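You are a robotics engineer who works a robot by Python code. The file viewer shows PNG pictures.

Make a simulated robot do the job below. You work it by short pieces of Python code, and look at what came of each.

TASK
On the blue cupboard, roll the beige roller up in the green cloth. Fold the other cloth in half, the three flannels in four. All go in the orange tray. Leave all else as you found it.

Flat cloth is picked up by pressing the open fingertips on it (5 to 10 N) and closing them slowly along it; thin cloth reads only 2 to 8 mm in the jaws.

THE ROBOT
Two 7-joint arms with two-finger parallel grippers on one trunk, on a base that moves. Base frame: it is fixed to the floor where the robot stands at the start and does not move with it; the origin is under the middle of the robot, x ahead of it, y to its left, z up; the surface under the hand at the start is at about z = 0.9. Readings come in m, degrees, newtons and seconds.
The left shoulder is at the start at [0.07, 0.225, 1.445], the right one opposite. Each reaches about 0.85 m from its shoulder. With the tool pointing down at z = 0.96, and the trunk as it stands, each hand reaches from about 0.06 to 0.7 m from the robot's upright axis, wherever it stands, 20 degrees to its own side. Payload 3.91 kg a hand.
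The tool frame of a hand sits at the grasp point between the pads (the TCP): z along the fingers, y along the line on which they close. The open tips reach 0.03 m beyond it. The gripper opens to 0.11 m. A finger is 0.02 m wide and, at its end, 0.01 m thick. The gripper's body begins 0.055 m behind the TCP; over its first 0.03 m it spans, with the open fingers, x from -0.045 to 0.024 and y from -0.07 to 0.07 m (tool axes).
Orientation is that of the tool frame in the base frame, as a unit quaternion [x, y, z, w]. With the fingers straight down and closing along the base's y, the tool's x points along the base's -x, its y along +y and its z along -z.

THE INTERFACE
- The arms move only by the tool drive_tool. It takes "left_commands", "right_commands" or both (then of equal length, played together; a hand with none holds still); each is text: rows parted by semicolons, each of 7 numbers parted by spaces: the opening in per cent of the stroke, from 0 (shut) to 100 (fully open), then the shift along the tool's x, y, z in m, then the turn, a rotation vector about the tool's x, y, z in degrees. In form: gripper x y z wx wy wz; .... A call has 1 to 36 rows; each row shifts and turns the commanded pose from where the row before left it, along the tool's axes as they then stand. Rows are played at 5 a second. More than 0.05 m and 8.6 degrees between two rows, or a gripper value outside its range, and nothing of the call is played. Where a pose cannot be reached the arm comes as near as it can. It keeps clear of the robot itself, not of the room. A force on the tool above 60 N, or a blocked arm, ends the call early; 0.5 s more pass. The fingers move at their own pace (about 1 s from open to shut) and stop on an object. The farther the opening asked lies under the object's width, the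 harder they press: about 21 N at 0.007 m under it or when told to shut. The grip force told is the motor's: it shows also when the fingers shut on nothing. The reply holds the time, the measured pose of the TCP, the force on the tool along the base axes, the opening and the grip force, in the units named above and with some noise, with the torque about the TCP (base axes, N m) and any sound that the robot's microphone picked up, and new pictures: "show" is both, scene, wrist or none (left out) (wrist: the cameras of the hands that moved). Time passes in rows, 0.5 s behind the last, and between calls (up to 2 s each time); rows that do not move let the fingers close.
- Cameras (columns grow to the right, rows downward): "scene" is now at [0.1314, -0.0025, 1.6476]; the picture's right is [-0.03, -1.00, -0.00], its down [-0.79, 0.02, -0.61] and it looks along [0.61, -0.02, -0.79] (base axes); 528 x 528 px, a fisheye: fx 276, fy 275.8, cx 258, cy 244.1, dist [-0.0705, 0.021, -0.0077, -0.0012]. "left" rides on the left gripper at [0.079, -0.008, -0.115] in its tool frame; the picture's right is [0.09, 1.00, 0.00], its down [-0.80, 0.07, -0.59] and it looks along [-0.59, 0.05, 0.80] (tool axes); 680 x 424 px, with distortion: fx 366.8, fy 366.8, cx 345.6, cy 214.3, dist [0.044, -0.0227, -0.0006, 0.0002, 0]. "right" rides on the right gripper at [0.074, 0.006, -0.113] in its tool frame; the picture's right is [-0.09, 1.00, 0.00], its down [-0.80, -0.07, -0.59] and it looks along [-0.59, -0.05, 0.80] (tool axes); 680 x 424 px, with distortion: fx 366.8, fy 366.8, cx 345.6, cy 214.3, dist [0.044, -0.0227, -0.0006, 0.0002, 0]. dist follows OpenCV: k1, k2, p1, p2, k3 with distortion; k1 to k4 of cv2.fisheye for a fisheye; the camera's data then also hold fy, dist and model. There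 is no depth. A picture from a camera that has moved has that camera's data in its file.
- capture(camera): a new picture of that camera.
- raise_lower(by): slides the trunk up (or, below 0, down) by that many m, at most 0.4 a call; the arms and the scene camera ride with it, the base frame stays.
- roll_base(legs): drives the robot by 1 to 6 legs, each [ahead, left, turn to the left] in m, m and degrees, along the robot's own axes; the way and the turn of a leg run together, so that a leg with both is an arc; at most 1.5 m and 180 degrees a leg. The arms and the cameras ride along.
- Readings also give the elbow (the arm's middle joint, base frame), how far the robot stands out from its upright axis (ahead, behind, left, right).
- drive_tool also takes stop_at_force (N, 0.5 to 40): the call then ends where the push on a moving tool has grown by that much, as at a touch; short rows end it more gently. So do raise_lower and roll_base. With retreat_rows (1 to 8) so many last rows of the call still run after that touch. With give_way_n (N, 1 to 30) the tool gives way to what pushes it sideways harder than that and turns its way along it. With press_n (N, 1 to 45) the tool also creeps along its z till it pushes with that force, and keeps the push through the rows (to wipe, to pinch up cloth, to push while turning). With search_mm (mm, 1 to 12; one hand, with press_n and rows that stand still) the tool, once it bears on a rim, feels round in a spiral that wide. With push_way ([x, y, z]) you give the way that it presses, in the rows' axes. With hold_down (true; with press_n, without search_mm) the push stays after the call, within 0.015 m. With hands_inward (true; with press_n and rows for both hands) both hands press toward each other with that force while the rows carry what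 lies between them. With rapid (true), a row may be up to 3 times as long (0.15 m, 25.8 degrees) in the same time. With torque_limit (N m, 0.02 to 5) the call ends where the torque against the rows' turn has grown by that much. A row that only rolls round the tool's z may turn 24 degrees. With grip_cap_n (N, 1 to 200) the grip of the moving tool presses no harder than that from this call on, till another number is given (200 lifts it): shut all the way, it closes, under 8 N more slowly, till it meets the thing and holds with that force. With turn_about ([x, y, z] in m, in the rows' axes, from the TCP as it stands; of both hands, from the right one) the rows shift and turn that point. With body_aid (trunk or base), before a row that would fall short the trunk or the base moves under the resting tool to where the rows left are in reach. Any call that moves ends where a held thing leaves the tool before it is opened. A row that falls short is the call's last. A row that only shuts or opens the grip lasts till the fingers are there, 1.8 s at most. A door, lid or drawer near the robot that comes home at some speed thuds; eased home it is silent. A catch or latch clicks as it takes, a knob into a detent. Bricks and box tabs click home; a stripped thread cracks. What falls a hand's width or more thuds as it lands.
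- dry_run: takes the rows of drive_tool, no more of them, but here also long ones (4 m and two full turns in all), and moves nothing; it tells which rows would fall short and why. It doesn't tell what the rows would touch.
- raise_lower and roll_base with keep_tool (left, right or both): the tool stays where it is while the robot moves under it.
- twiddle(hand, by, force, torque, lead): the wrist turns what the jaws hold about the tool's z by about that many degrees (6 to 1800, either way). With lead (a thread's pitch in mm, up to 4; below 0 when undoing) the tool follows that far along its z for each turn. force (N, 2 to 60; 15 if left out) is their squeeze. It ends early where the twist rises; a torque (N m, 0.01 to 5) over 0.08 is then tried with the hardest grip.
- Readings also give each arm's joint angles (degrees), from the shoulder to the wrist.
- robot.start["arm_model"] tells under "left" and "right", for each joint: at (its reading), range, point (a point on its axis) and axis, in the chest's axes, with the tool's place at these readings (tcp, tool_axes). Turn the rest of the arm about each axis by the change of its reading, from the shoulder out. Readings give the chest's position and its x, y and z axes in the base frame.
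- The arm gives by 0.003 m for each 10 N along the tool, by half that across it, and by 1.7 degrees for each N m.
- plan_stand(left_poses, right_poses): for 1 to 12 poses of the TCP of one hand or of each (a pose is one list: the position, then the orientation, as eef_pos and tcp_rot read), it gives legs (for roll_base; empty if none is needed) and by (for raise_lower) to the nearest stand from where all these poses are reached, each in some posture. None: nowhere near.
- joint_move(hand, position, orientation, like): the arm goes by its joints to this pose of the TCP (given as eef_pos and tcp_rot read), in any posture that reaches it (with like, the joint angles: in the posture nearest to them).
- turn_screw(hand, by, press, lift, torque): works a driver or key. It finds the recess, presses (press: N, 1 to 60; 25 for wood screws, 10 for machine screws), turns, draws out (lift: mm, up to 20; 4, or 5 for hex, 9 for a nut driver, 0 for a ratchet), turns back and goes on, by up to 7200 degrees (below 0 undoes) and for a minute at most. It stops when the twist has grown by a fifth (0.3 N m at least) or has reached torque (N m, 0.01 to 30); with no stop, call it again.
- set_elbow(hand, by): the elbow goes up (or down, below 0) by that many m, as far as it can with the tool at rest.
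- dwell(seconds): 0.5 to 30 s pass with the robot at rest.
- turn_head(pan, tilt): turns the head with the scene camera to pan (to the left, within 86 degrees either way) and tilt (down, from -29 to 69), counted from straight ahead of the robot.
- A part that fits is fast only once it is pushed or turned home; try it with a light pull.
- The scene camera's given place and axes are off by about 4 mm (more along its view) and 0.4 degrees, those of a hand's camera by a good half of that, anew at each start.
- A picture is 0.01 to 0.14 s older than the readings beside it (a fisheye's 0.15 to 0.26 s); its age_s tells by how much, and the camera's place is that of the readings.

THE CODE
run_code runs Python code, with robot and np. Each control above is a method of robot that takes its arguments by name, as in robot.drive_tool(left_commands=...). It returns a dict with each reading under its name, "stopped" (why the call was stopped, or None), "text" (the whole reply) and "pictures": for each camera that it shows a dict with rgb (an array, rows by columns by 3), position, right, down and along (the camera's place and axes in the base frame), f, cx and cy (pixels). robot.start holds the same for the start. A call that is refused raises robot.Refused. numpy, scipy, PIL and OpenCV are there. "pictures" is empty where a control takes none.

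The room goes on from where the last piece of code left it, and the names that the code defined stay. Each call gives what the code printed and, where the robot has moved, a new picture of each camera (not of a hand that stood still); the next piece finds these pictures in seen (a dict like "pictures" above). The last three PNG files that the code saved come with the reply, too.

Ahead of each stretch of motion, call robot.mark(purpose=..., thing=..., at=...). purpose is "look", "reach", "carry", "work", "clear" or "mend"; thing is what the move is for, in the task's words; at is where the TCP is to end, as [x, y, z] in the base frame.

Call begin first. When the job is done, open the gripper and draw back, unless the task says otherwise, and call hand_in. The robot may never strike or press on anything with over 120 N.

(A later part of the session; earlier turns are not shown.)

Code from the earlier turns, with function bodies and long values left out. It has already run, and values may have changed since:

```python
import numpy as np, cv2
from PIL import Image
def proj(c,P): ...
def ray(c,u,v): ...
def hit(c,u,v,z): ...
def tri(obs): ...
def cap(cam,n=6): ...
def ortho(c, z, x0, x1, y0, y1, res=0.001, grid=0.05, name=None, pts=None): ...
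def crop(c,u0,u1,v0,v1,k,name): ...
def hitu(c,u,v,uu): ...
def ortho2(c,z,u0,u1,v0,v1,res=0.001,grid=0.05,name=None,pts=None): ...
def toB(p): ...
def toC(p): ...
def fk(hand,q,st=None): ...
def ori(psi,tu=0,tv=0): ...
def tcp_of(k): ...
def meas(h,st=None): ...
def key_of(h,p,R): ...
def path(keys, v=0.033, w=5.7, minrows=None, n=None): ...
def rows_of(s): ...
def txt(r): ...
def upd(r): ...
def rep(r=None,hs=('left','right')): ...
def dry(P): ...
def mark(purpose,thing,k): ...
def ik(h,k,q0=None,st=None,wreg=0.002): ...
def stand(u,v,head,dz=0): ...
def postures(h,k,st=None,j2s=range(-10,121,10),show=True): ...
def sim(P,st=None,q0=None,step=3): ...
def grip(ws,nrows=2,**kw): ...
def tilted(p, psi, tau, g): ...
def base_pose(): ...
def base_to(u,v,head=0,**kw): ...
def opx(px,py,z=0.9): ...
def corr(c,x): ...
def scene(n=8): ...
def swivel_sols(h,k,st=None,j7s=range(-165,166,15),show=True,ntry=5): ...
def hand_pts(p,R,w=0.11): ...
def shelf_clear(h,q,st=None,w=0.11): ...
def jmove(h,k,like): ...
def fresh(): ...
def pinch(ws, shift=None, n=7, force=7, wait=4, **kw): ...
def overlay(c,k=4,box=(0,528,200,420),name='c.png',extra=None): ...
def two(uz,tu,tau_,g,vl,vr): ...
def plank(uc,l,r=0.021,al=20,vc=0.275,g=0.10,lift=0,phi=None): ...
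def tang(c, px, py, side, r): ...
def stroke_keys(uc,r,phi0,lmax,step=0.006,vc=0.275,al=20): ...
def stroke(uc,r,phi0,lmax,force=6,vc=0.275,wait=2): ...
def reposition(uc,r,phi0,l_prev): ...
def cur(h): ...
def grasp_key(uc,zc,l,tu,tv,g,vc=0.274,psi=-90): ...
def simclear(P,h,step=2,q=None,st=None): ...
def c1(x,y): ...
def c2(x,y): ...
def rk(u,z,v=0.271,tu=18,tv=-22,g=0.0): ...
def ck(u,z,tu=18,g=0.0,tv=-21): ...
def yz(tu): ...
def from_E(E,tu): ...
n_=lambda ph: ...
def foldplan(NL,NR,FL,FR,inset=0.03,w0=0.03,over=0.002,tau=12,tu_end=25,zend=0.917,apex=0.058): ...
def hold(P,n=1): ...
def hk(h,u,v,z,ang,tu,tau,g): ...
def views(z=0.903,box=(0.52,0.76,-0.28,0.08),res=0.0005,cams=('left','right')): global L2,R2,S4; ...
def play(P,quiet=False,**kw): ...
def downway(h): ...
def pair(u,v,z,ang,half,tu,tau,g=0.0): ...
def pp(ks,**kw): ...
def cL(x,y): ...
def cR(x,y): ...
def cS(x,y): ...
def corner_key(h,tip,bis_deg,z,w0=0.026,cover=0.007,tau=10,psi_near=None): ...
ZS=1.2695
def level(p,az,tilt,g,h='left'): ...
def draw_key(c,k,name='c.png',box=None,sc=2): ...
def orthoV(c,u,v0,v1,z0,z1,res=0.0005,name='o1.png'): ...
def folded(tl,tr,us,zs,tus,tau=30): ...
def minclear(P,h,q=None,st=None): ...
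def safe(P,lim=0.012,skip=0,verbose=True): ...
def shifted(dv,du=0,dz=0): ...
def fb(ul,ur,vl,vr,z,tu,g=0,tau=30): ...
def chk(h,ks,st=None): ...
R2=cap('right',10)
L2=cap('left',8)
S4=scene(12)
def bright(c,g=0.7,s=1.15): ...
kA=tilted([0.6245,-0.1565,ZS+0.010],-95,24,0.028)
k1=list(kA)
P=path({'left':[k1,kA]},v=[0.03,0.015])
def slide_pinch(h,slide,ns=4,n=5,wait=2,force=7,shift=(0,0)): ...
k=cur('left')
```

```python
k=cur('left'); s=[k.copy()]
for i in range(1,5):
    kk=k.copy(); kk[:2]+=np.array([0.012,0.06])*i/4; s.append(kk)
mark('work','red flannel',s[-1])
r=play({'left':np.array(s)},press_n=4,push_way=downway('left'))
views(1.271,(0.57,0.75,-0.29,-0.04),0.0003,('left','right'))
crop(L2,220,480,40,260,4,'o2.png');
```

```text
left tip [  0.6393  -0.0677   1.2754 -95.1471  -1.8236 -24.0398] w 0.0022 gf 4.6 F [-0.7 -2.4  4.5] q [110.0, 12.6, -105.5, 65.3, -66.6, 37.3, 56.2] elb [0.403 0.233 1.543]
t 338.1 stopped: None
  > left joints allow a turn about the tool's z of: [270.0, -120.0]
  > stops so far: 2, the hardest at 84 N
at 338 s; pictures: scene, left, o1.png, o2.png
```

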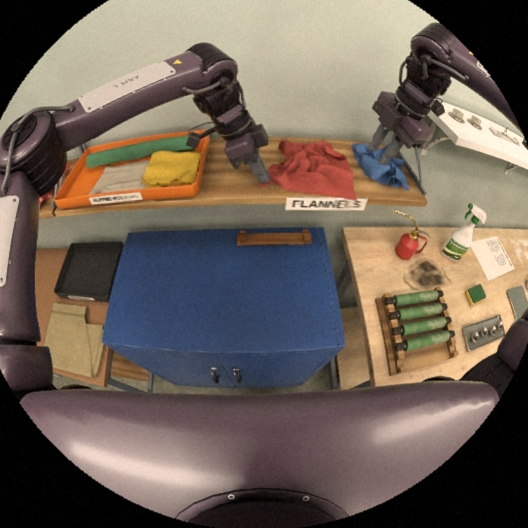

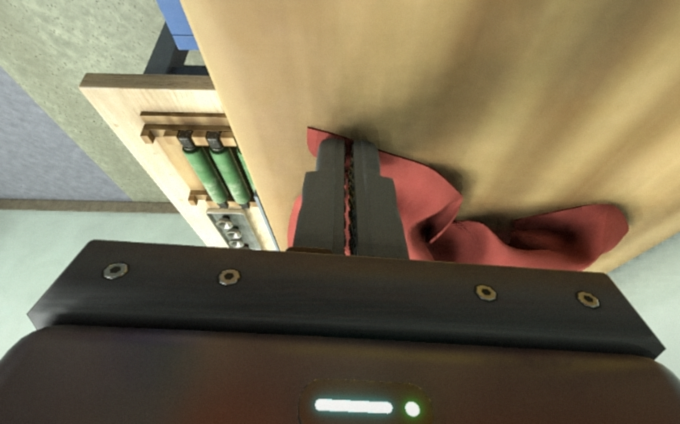

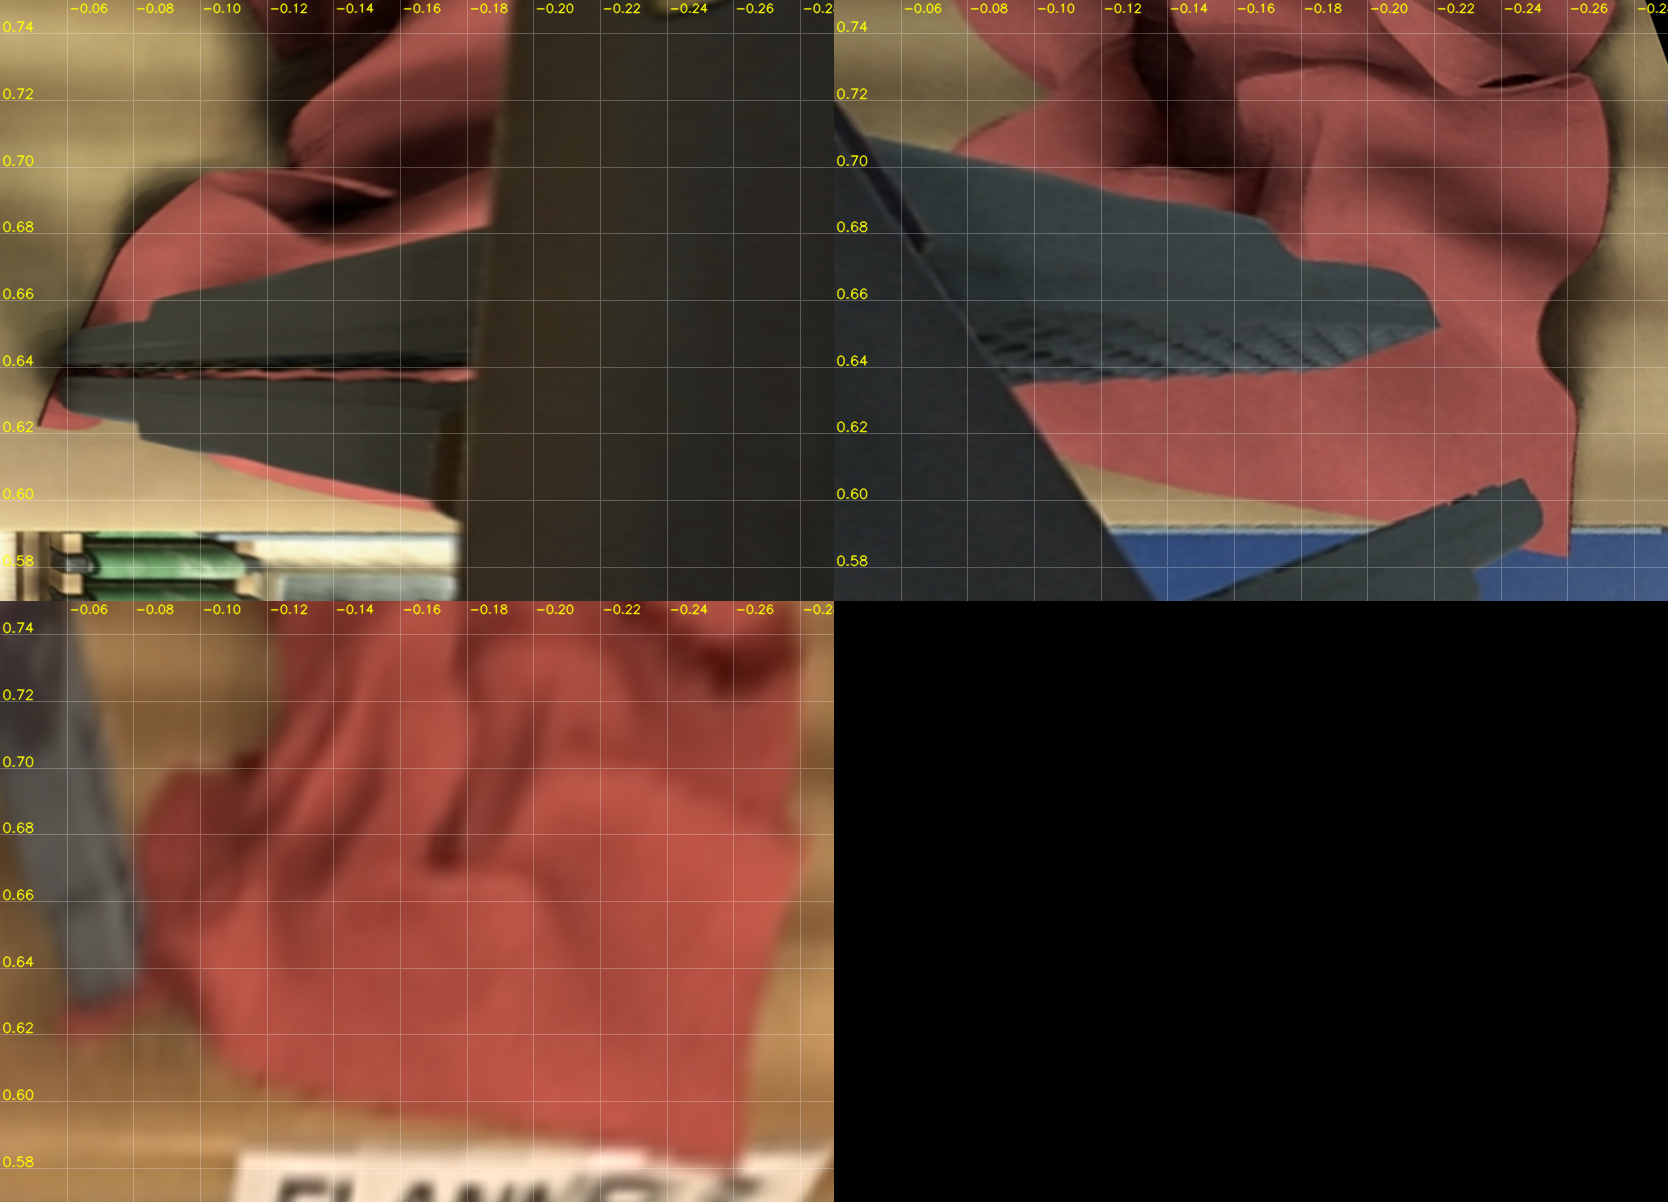

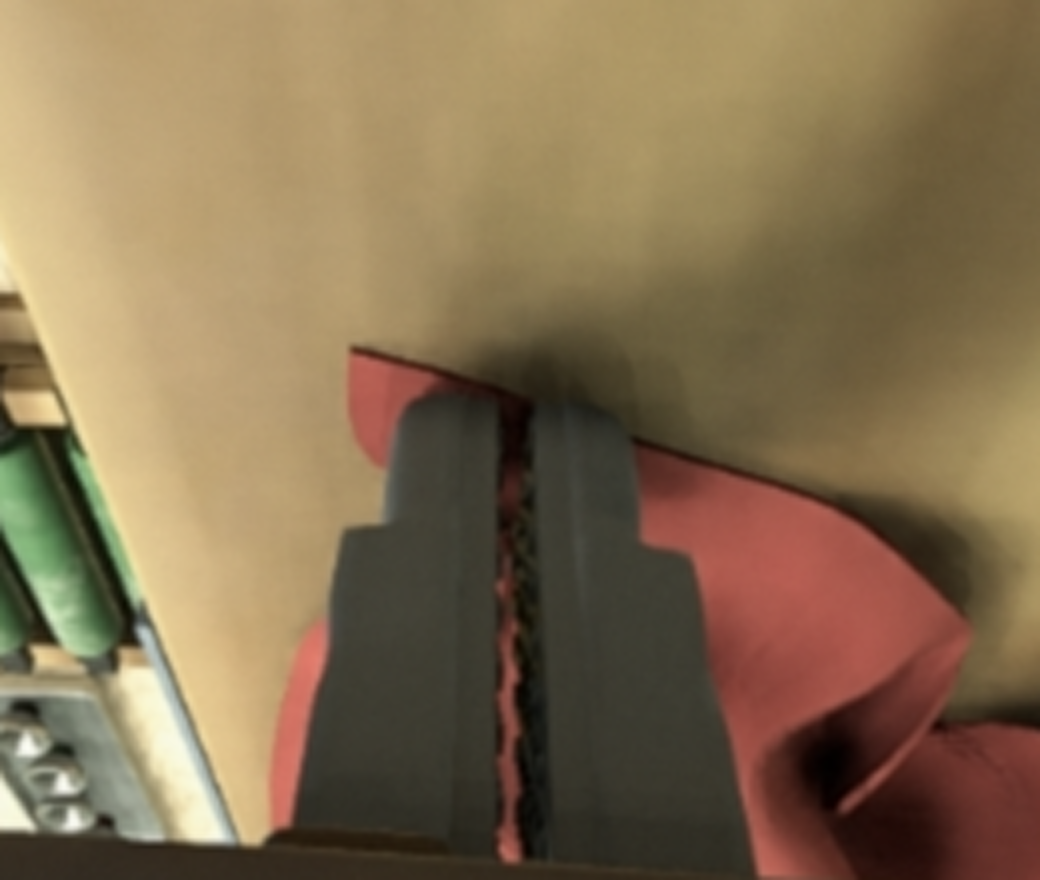

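```python
ks=[[0.645,-0.062,1.286,-94,0,-24,0],[0.70,-0.025,1.295,-85,6,-24,0]]
P=hold(path({'left':ks},v=[0.012,0.018]),2)
if safe(P,lim=0.004):
    mark('work','red flannel',ks[-1]); play(P)
views(1.271,(0.57,0.77,-0.29,0.0),0.00035,('left','right'))
crop(L2,220,480,40,260,4,'o2.png');
```

```text
left min clearance 0.006 at 0/15 ikerr 0.00 qend [ 111.   12. -108.   55.  -66.   37.   57.]
7 rows: every row is in reach
left tip [  0.6995  -0.0255   1.2961 -85.0098   5.9517 -23.661 ] w 0.002 gf 4.3 F [-0.9 -0.8 -0.8] q [110.9, 13.0, -107.0, 56.5, -67.1, 35.7, 57.3] elb [0.402 0.236 1.546]
t 340.1 stopped: None
  > left joints allow a turn about the tool's z of: [270.0, -120.0]
  > stops so far: 2, the hardest at 84 N
at 340 s; pictures: scene, left, o1.png, o2.png
```

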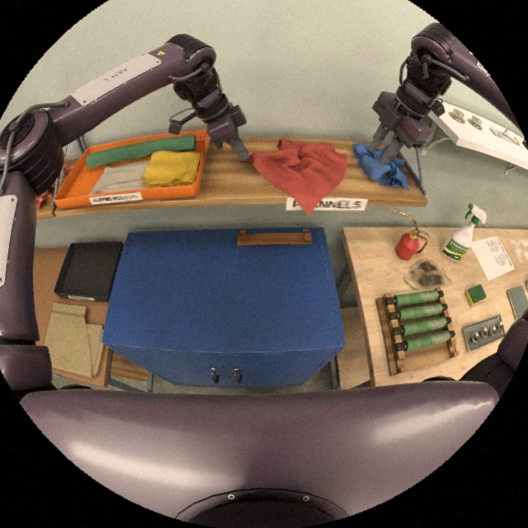

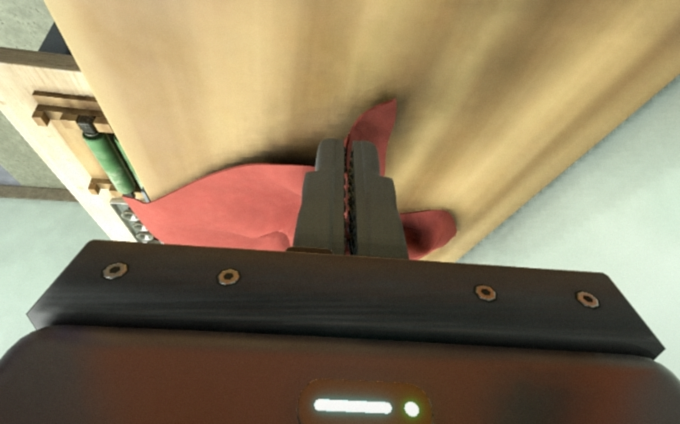

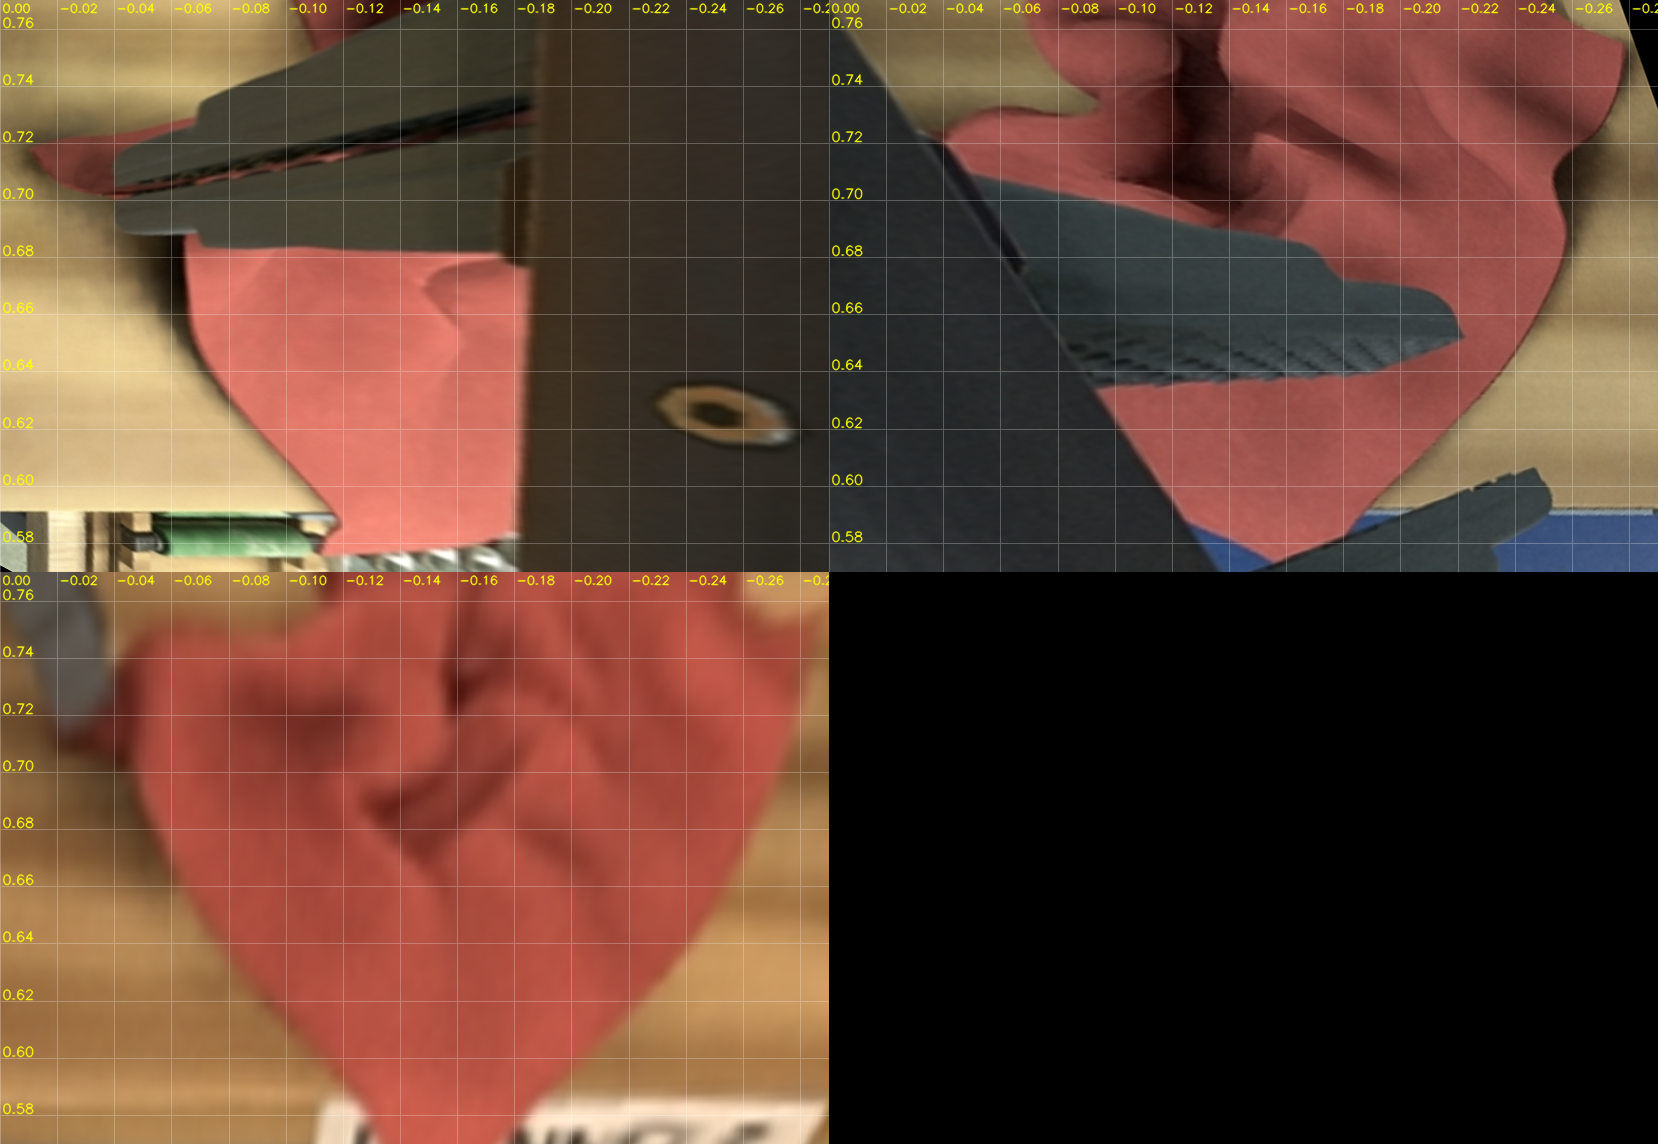

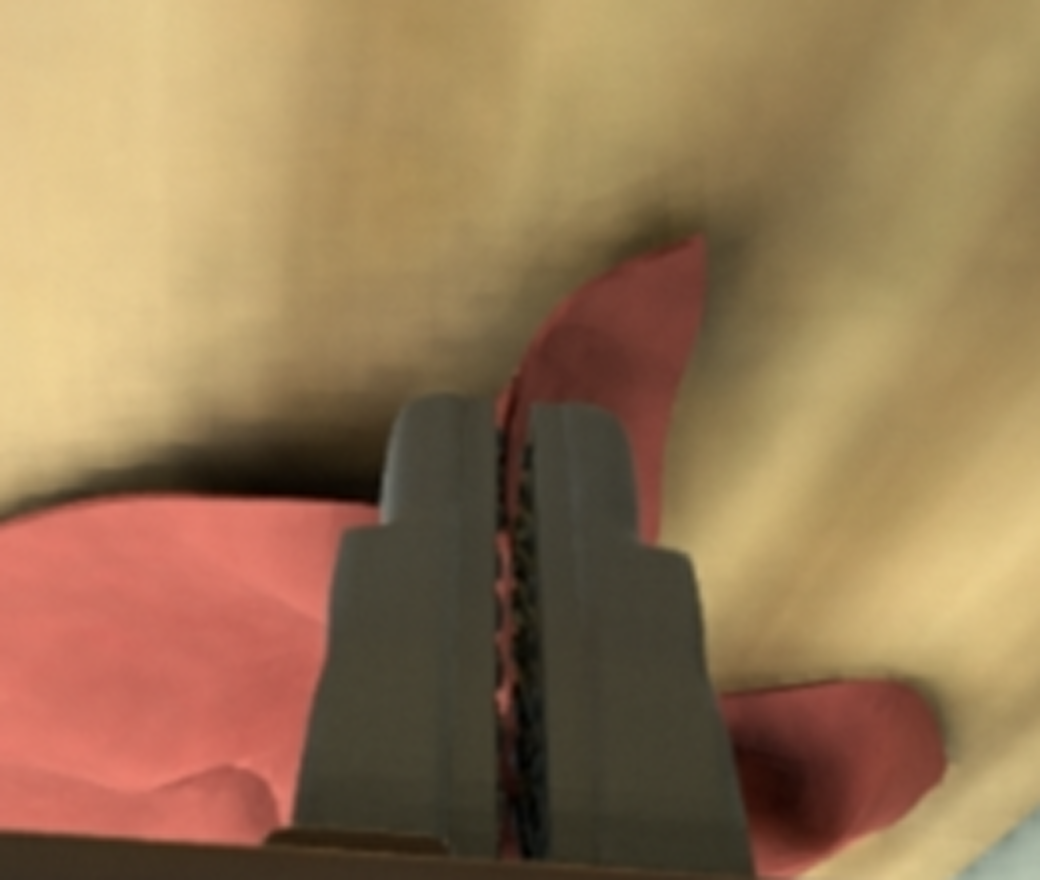

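```python
S4=scene(12); L2=cap('left',6); R2=cap('right',6)
crop(S4,280,340,185,220,16,'o1.png'); crop(L2,100,200,170,250,10,'o2.png'); crop(bright(R2),300,420,170,260,8,'o3.png')
for az,tilt in [(20,72),(35,72),(45,70),(55,68),(35,60),(45,60)]:
    print(az,tilt); chk('right',[[0.55,-0.25,1.34,120,25,18,0.05],level([0.55,-0.19,1.285],az,tilt-15,0.06,'right'),level([0.578,-0.155,1.265],az,tilt,0.06,'right')])
```

```text
20 72
[  0.55  -0.25   1.34 120.    25.    18.     0.05] [ 144.   66. -123.  120.  -64.   17.   29.] 0.0 clr 0.086 [[0.21, -0.53, 1.55], [0.41, -0.33, 1.59]]
[  0.55   -0.19    1.285 110.     53.562  19.495   0.06 ] [ 131.   72. -131.  142.  -36.  -33.   35.] 0.0 clr 0.058 [[0.21, -0.55, 1.51], [0.35, -0.3, 1.46]]
[  0.578  -0.155   1.265 110.     67.658  24.625   0.06 ] [ 113.   64. -142.  137.   19.  -47.   -3.] 0.0 clr 0.027 [[0.26, -0.53, 1.49], [0.35, -0.3, 1.35]]
35 72
[  0.55  -0.25   1.34 120.    25.    18.     0.05] [ 144.   66. -123.  120.  -64.   17.   29.] 0.0 clr 0.086 [[0.21, -0.53, 1.55], [0.41, -0.33, 1.59]]
[  0.55   -0.19    1.285 125.     46.692  32.694   0.06 ] [ 132.   82. -133.  138.  -30.  -14.   12.] 0.0 clr 0.054 [[0.17, -0.56, 1.47], [0.36, -0.34, 1.45]]
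[  0.578  -0.155   1.265 125.     58.979  41.298   0.06 ] [ 113.   74. -139.  133.    9.  -21.   -7.] 0.0 clr 0.024 [[0.22, -0.55, 1.47], [0.37, -0.34, 1.35]]
45 70
[  0.55  -0.25   1.34 120.    25.    18.     0.05] [ 144.   66. -123.  120.  -64.   17.   29.] 0.0 clr 0.086 [[0.21, -0.53, 1.55], [0.41, -0.33, 1.59]]
[  0.55   -0.19    1.285 135.     38.891  38.891   0.06 ] [ 132.   82. -133.  132.  -31.   -1.    5.] 0.0 clr 0.051 [[0.17, -0.56, 1.47], [0.38, -0.36, 1.45]]
[  0.578  -0.155   1.265 135.     49.497  49.497   0.06 ] [ 116.   76. -137.  129.    2.   -6.   -7.] 0.0 clr 0.023 [[0.21, -0.55, 1.47], [0.39, -0.36, 1.36]]
55 68
[  0.55  -0.25   1.34 120.    25.    18.     0.05] [ 144.   66. -123.  120.  -64.   17.   29.] 0.0 clr 0.086 [[0.21, -0.53, 1.55], [0.41, -0.33, 1.59]]
[  0.55   -0.19    1.285 145.     30.4    43.415   0.06 ] [ 132.   80. -132.  126.  -32.   12.   -2.] 0.0 clr 0.048 [[0.19, -0.56, 1.48], [0.4, -0.37, 1.46]]
[  0.578  -0.155   1.265 145.     39.003  55.702   0.06 ] [ 117.   75. -135.  123.   -3.    8.   -8.] 0.0 clr 0.02 [[0.21, -0.55, 1.47], [0.41, -0.37, 1.38]]
35 60
[  0.55  -0.25   1.34 120.    25.    18.     0.05] [ 144.   66. -123.  120.  -64.   17.   29.] 0.0 clr 0.086 [[0.21, -0.53, 1.55], [0.41, -0.33, 1.59]]
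[  0.55   -0.19    1.285 125.     36.862  25.811   0.06 ] [ 135.   71. -128.  133.  -44.   -6.   26.] 0.0 clr 0.052 [[0.21, -0.54, 1.52], [0.39, -0.31, 1.5]]
[  0.578  -0.155   1.265 125.     49.149  34.415   0.06 ] [ 122.   71. -133.  133.  -16.  -21.   11.] 0.0 clr 0.028 [[0.23, -0.54, 1.49], [0.39, -0.32, 1.41]]
45 60
[  0.55  -0.25   1.34 120.    25.    18.     0.05] [ 144.   66. -123.  120.  -64.   17.   29.] 0.0 clr 0.086 [[0.21, -0.53, 1.55], [0.41, -0.33, 1.59]]
[  0.55   -0.19    1.285 135.     31.82   31.82    0.06 ] [ 134.   73. -128.  129.  -41.    3.   14.] 0.0 clr 0.052 [[0.21, -0.55, 1.51], [0.4, -0.34, 1.49]]
[  0.578  -0.155   1.265 135.     42.426  42.426   0.06 ] [ 121.   73. -133.  128.  -15.   -6.    3.] 0.0 clr 0.025 [[0.22, -0.55, 1.49], [0.4, -0.34, 1.41]]
at 340 s; pictures: o1.png, o2.png, o3.png
```

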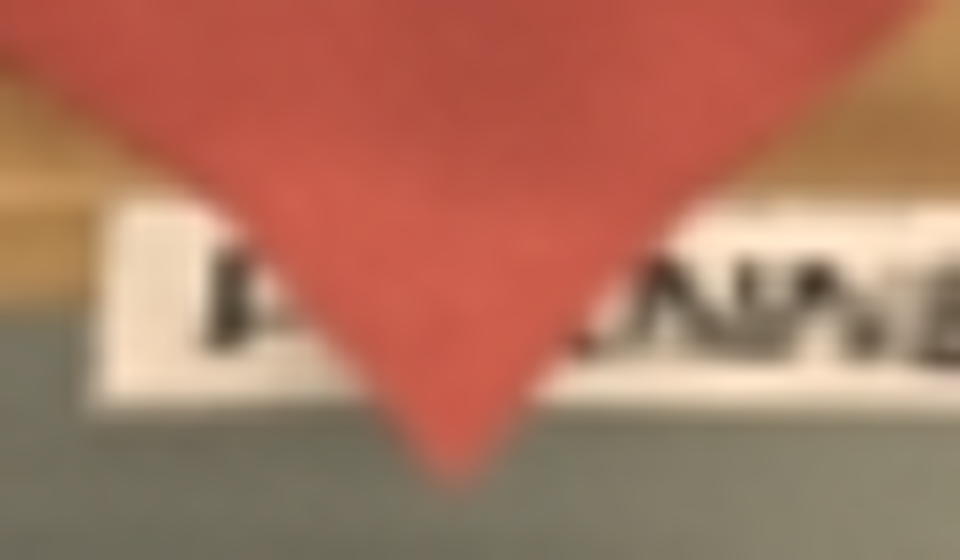

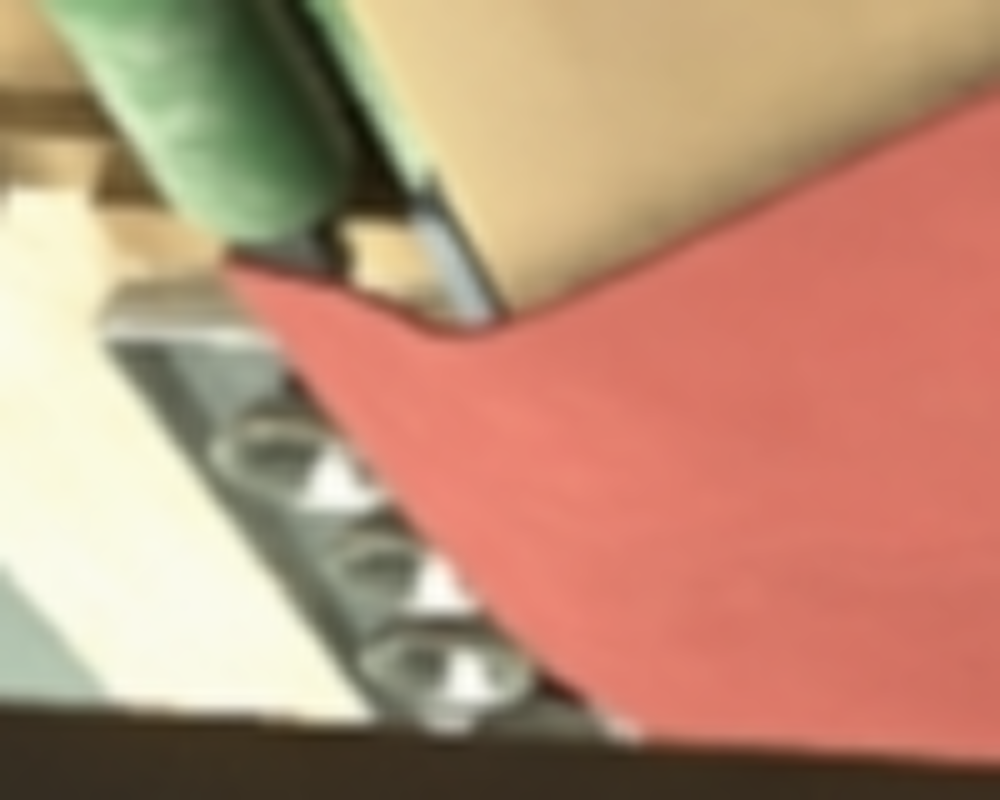

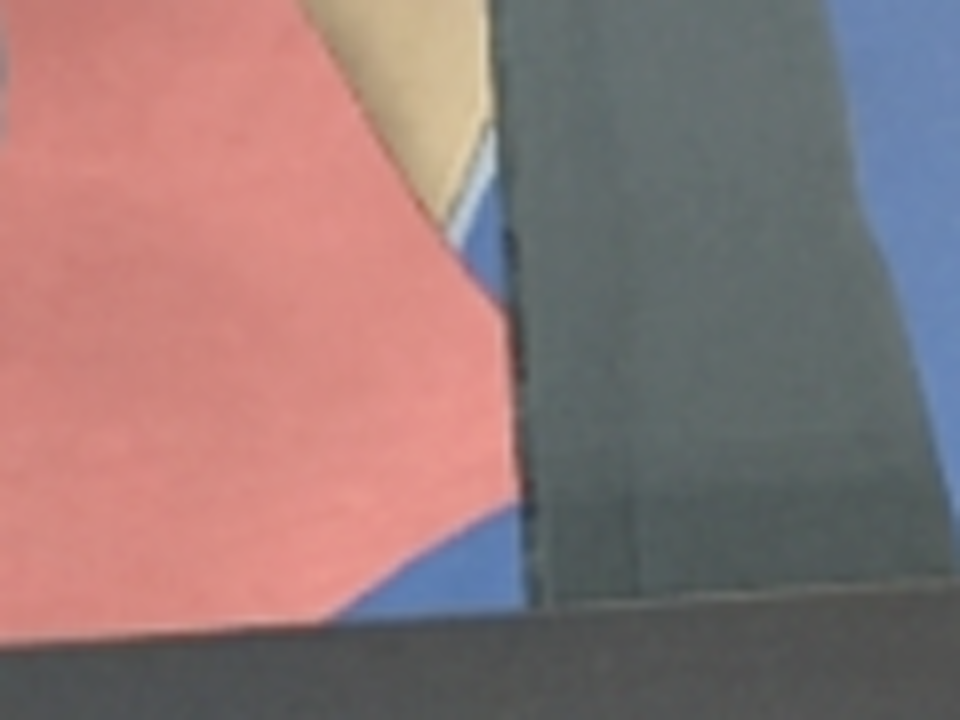

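```python
P_,e=tri([(L2,100+22.2,170+25.7),(S4,280+457/16,185+500/16)]); B=toC(P_); print(B,e)
print(toC(hit(S4,280+215/16,185+205/16,1.272)),toC(hit(S4,280+700/16,185+205/16,1.272)))
print(toC(hit(R2,300+445/8,170+232/8,1.271)),toC(hit(L2,100+50,170+32,1.271)))
```

```text
[ 0.5559 -0.1569  1.245 ] [array([0.2, 0.4]), array([-0.1,  0.1])]
[ 0.5818 -0.1266  1.272 ] [ 0.5823 -0.1894  1.272 ]
[ 0.5914 -0.1885  1.271 ] [ 0.5903 -0.1171  1.271 ]
at 340 s; pictures: none, as the robot has not moved
```

```python
kG=level([0.573,-0.151,1.261],35,72,0.07,'right')
ks=[[0.56,-0.25,1.335,120,27,20,0.045],level([0.532,-0.195,1.28],35,58,0.065,'right'),level([0.543,-0.172,1.263],35,70,0.07,'right'),kG]
P=path({'right':ks},v=[0.035,0.03,0.02,0.014])
if safe(P):
    mark('reach','red flannel',kG); play(P)
R2=cap('right',4); kk=cur('right'); kk[6]=0; draw_key(bright(R2),kk,'o1.png',(170,490,20,270),4)
L2=cap('left',6); crop(L2,60,220,150,250,7,'o2.png');
```

```text
right min clearance 0.035 at 26/27 ikerr 0.00 qend [ 115.   73. -142.  134.   12.  -22.   -8.]
13 rows: every row is in reach
right tip [  0.5732  -0.1504   1.2608 125.0955  59.1569  41.2876] w 0.0702 gf 0.1 F [ 0.3 -2.5 -5.7] q [97.0, 77.6, -122.0, 134.7, 6.7, -22.6, -11.2] elb [ 0.205 -0.553  1.443]
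t 343.8 stopped: None
  > right joints allow a turn about the tool's z of: [180.0, -160.0]
  > stops so far: 2, the hardest at 84 N
at 344 s; pictures: scene, right, o1.png, o2.png
```

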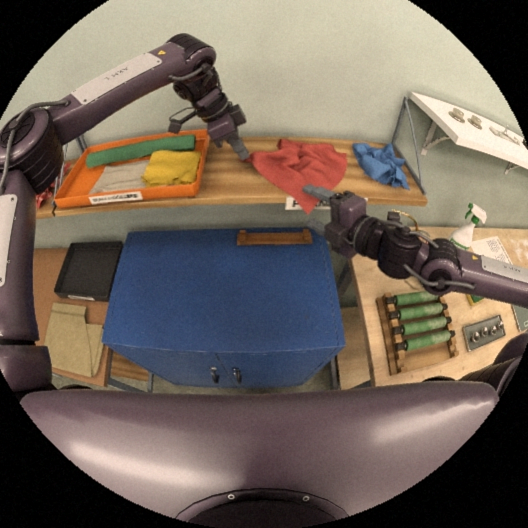

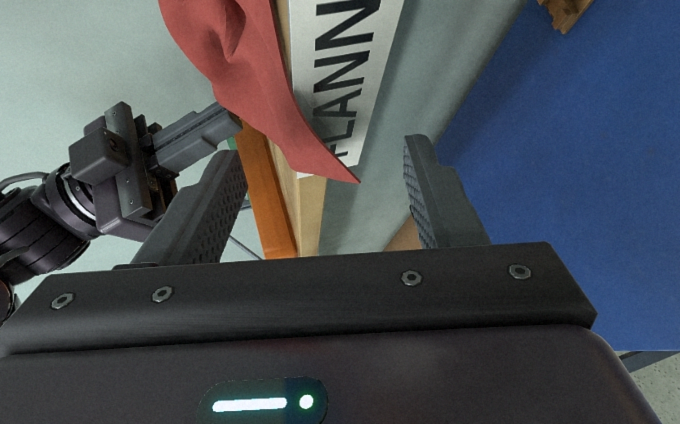

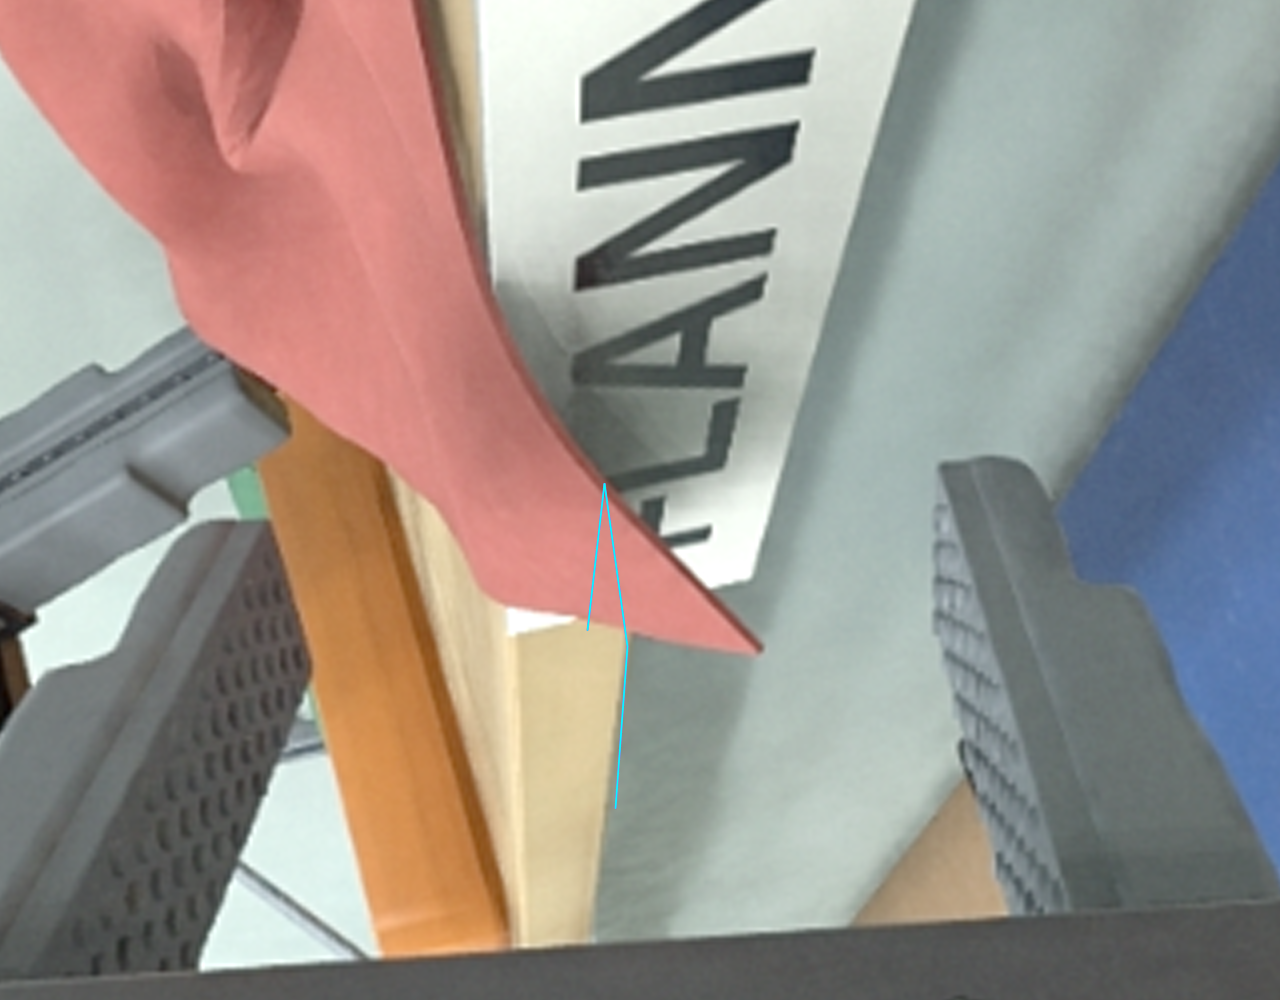

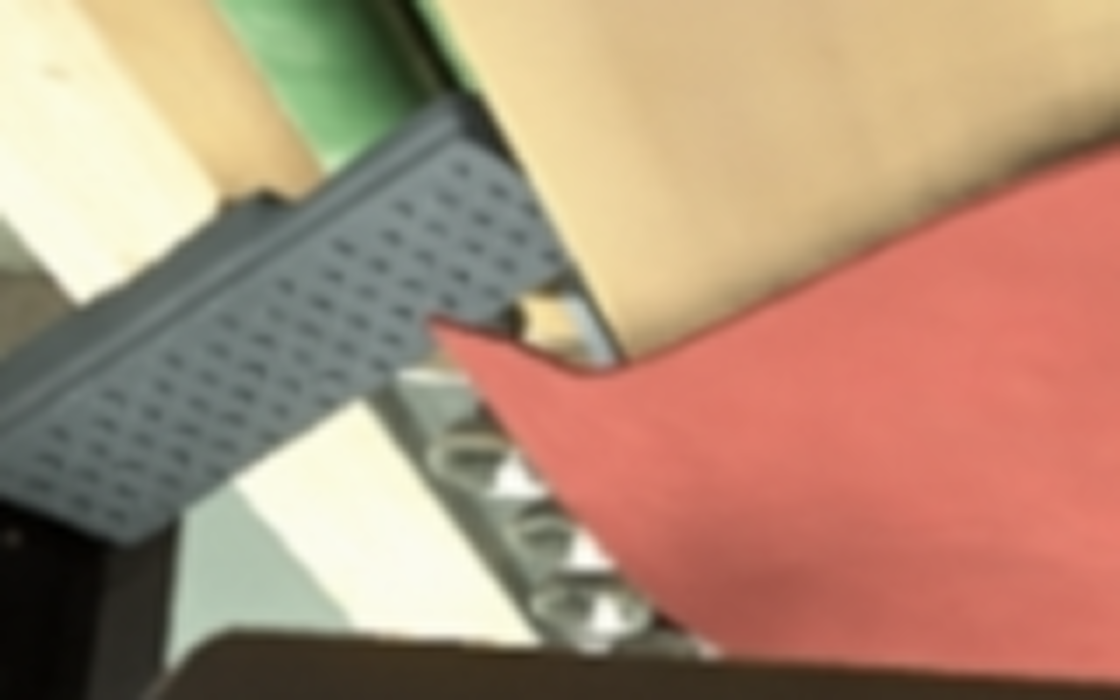

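```python
k1=level([0.575,-0.150,1.263],35,72,0.02,'right'); k2=level([0.576,-0.1495,1.265],35,72,0.0,'right')
P=path({'right':[k1,k2]},minrows=[3,2]); P['right']=np.vstack([P['right'],P['right'][-1:],P['right'][-1:]])
mark('work','red flannel',k2); play(P)
ks=[([0.69,-0.022,1.315,-86,8,-25,0],level([0.566,-0.155,1.285],32,64,0,'right')),
    ([0.635,-0.01,1.37,-88,13,-28,0],[0.55,-0.172,1.355,108,34,31,0]),
    pair(0.52,-0.085,1.43,0,0.096,20,30),pair(0.45,-0.075,1.43,0,0.098,18,30),pair(0.435,-0.06,1.33,0,0.098,15,30),pair(0.44,-0.04,1.21,0,0.098,14,30)]
P=pp(ks,v=[0.015,0.028,0.03,0.028,0.03,0.032])
ok=safe(P)
```

```text
right tip [  0.5762  -0.1487   1.2647 124.9656  59.0335  41.4353] w 0.002 gf 9.8 F [-0.4  0.4 -6.2] q [97.5, 77.1, -121.3, 134.4, 5.6, -22.7, -9.7] elb [ 0.207 -0.552  1.445]
t 345.3 stopped: None
  > right joints allow a turn about the tool's z of: [180.0, -160.0]
  > stops so far: 2, the hardest at 84 N
left min clearance 0.028 at 0/43 ikerr 0.00 qend [ 103.   69. -101.  138.  -54.    2.   70.]
right min clearance 0.013 at 0/43 ikerr 0.00 qend [ 111.   69. -110.  138.  -51.    2.   70.]
21 rows: every row is in reach
at 345 s; pictures: scene, right
```

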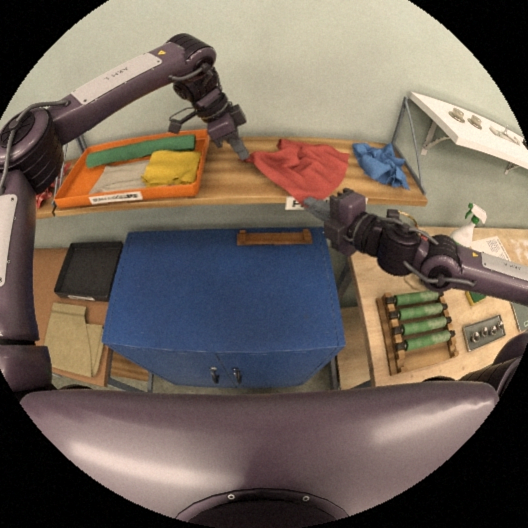

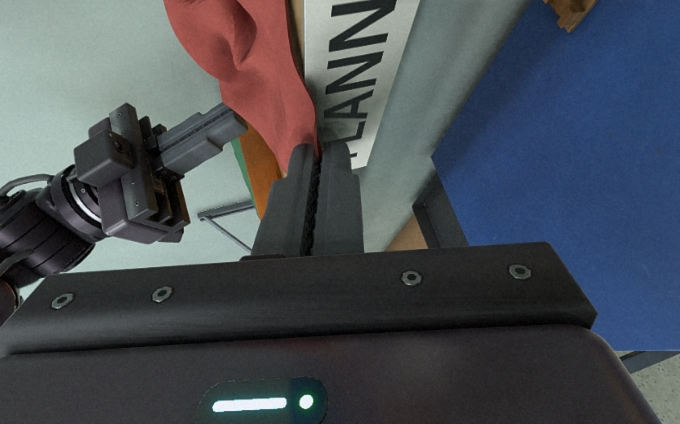

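```python
d=np.linalg.norm(P['left'][:,:3]-P['right'][:,:3],axis=1); print(d.round(3))
if ok and d.max()<0.205:
    mark('carry','red flannel',ks[-1][1]); play(P)
S4=scene(6); crop(S4,170,350,200,380,6,'o1.png')
L2=cap('left',3); R2=cap('right',3)
Image.fromarray(np.hstack([L2['rgb'],bright(R2)['rgb']])).save('o2.png')
```

```text
[0.178 0.181 0.185 0.185 0.185 0.184 0.184 0.183 0.183 0.184 0.188 0.192 0.195 0.196 0.196 0.196 0.196 0.196 0.196 0.196 0.196 0.196]
left tip [  0.4384   0.0581   1.2103 -89.7554  13.7214 -30.4792] w 0.002 gf 4.5 F [-1.4 -3.9  0. ] q [101.6, 70.2, -99.5, 138.8, -54.5, 1.5, 69.9] elb [0.24  0.463 1.467]
right tip [ 0.4396 -0.1363  1.2111 90.0642 13.7214 30.029 ] w 0.002 gf 9.7 F [ 1.4  0.5 -4.3] q [108.7, 69.6, -106.9, 138.8, -52.6, 2.3, 70.4] elb [ 0.241 -0.538  1.48 ]
t 350.0 stopped: None
  > left joints allow a turn about the tool's z of: [240.0, -100.0]
  > right joints allow a turn about the tool's z of: [100.0, -240.0]
  > stops so far: 2, the hardest at 84 N
at 352 s; pictures: scene, right, left, o1.png, o2.png
```

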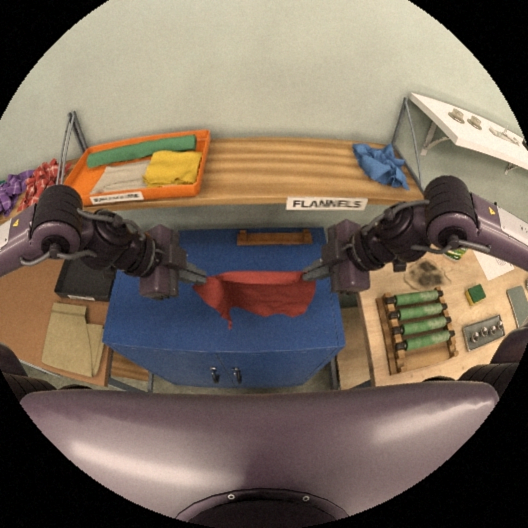

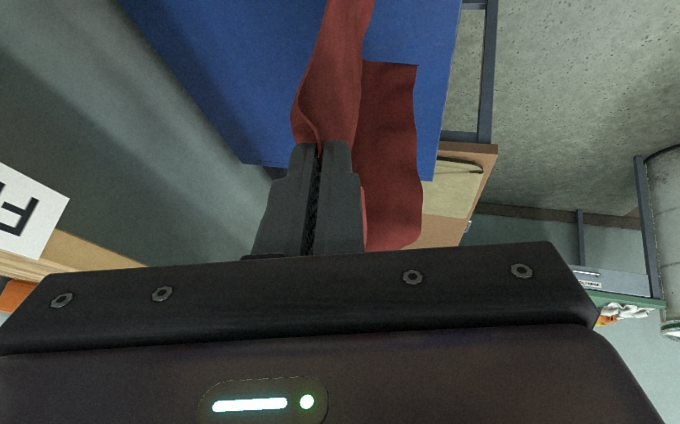

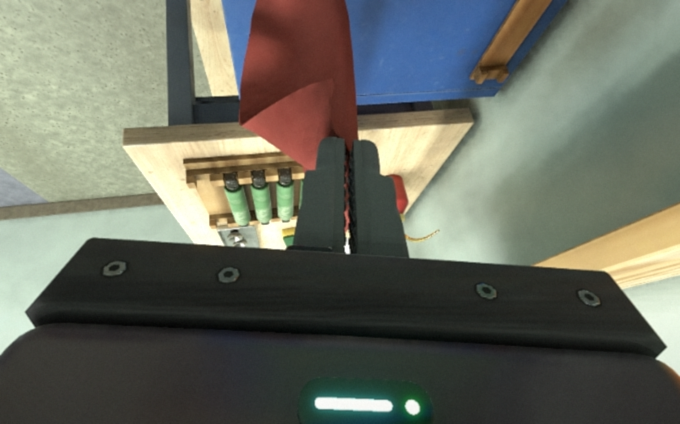

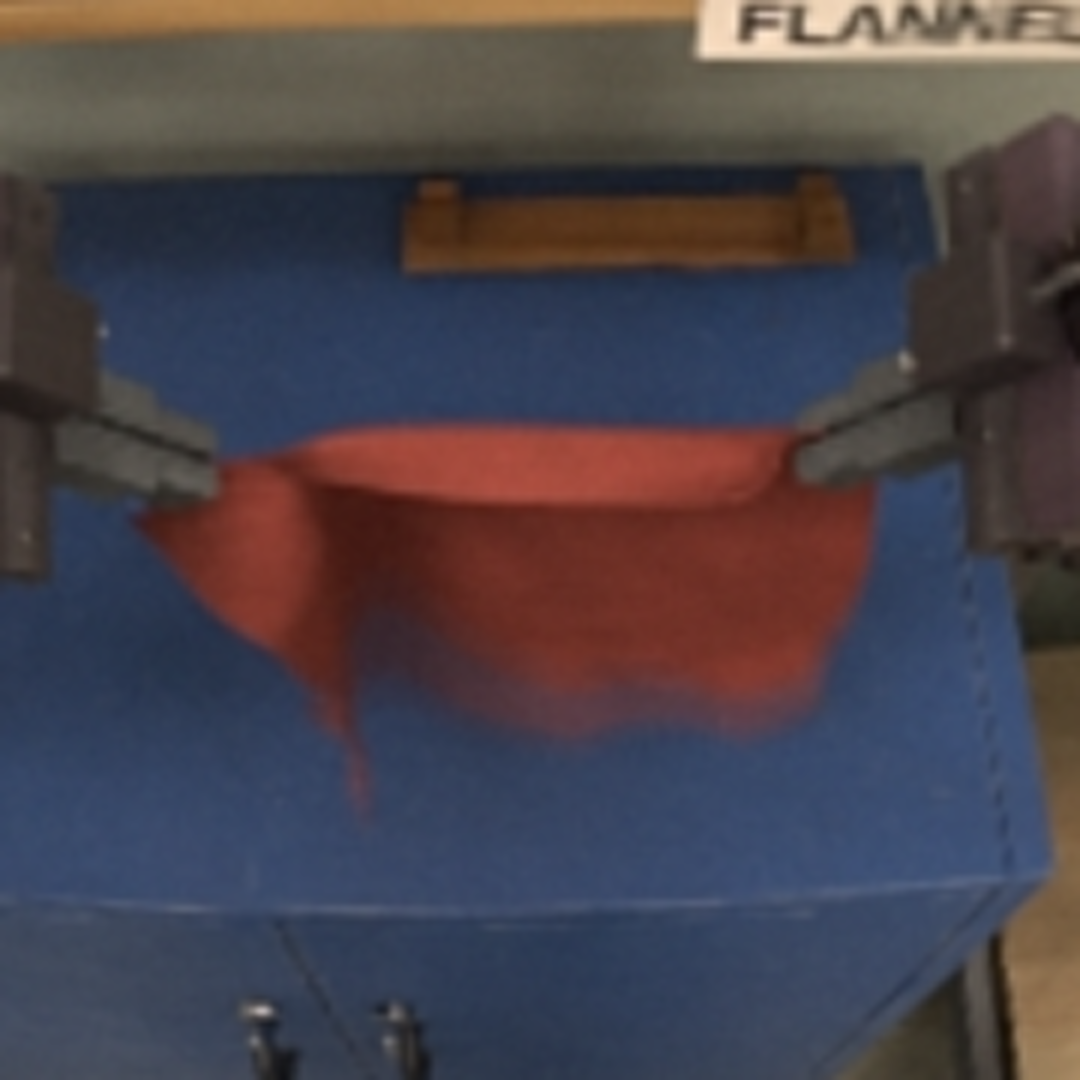

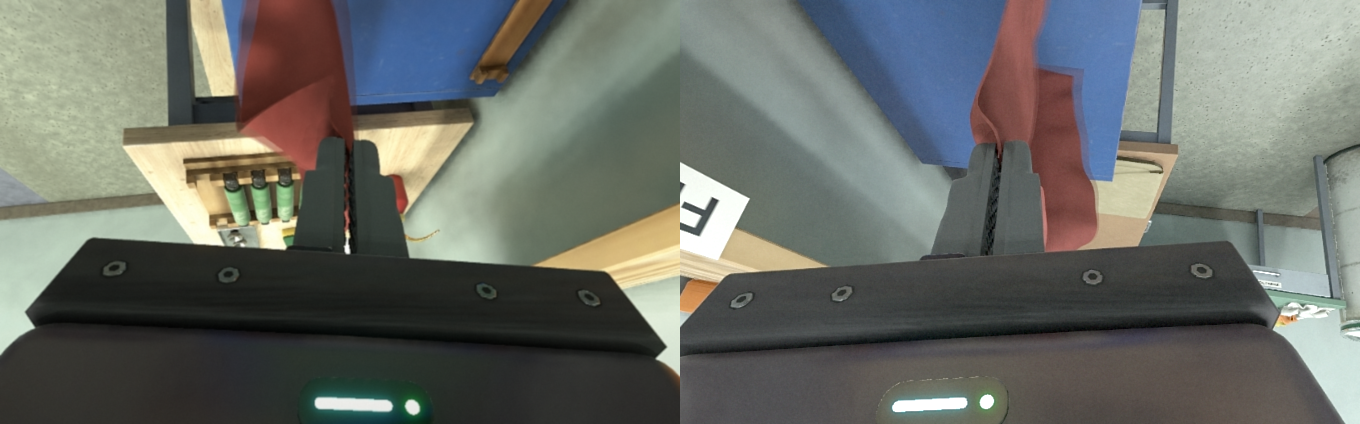

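```python
kl=[0.43,0.438,1.18,-125,14,-30,0]; kr=hk('right',0.43,0.238,1.18,0,13,30,0)
mark('carry','red flannel',kr)
base_to(0.053,0.146,0)
P=pp([(kl,kr)],v=0.022)
d=np.linalg.norm(P['left'][:,:3]-P['right'][:,:3],axis=1); print(d.round(3))
if safe(P): play(P)
S4=scene(3); crop(S4,80,280,200,380,5,'o1.png')
L2=cap('left',1); R2=cap('right',1)
Image.fromarray(np.hstack([L2['rgb'],bright(R2)['rgb']])).save('o2.png')
```

```text
base [0.052 0.142 0.2  ] [0.42, 0.26, 0.56, 0.57]
left tip [  0.4391   0.2374   1.2104 -89.5083  13.803  -30.1105] w 0.002 gf 4.6 F [ 1.1 -3.4  0.7] q [101.6, 70.0, -99.6, 138.6, -54.6, 1.4, 69.9] elb [0.24  0.644 1.467]
right tip [ 0.4413  0.043   1.21   90.2328 13.6832 30.2025] w 0.002 gf 9.3 F [ 1.8  1.1 -4.3] q [108.6, 69.5, -107.0, 138.6, -52.5, 2.1, 70.3] elb [ 0.244 -0.355  1.479]
t 353.8 stopped: None
  > stops so far: 2, the hardest at 84 N
[0.194 0.195 0.195 0.196 0.197 0.197 0.198 0.199 0.199 0.2   0.2  ]
left min clearance 0.105 at 4/21 ikerr 0.00 qend [  99.  101. -102.  125.  -63.   18.   -7.]
right min clearance 0.103 at 0/21 ikerr 0.00 qend [ 100.   23. -103.  123.  -49.  -14.   96.]
10 rows: every row is in reach
left tip [   0.4291    0.443     1.1794 -125.1337   13.8987  -30.4588] w 0.0026 gf 4.9 F [ 0.2 -4.9 -1.9] q [96.5, 102.0, -98.5, 126.5, -62.9, 19.0, -7.1] elb [0.078 0.666 1.438]
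right tip [ 0.4293  0.245   1.1814 90.323  13.18   30.2734] w 0.002 gf 9.5 F [ 0.5  3.4 -6.4] q [100.8, 23.4, -103.0, 123.7, -49.2, -14.5, 96.7] elb [ 0.404 -0.182  1.494]
t 356.9 stopped: None
  > left joints allow a turn about the tool's z of: [160.0, -180.0]
  > right joints allow a turn about the tool's z of: [80.0, -290.0]
  > stops so far: 2, the hardest at 84 N
at 358 s; pictures: scene, right, left, o1.png, o2.png
```

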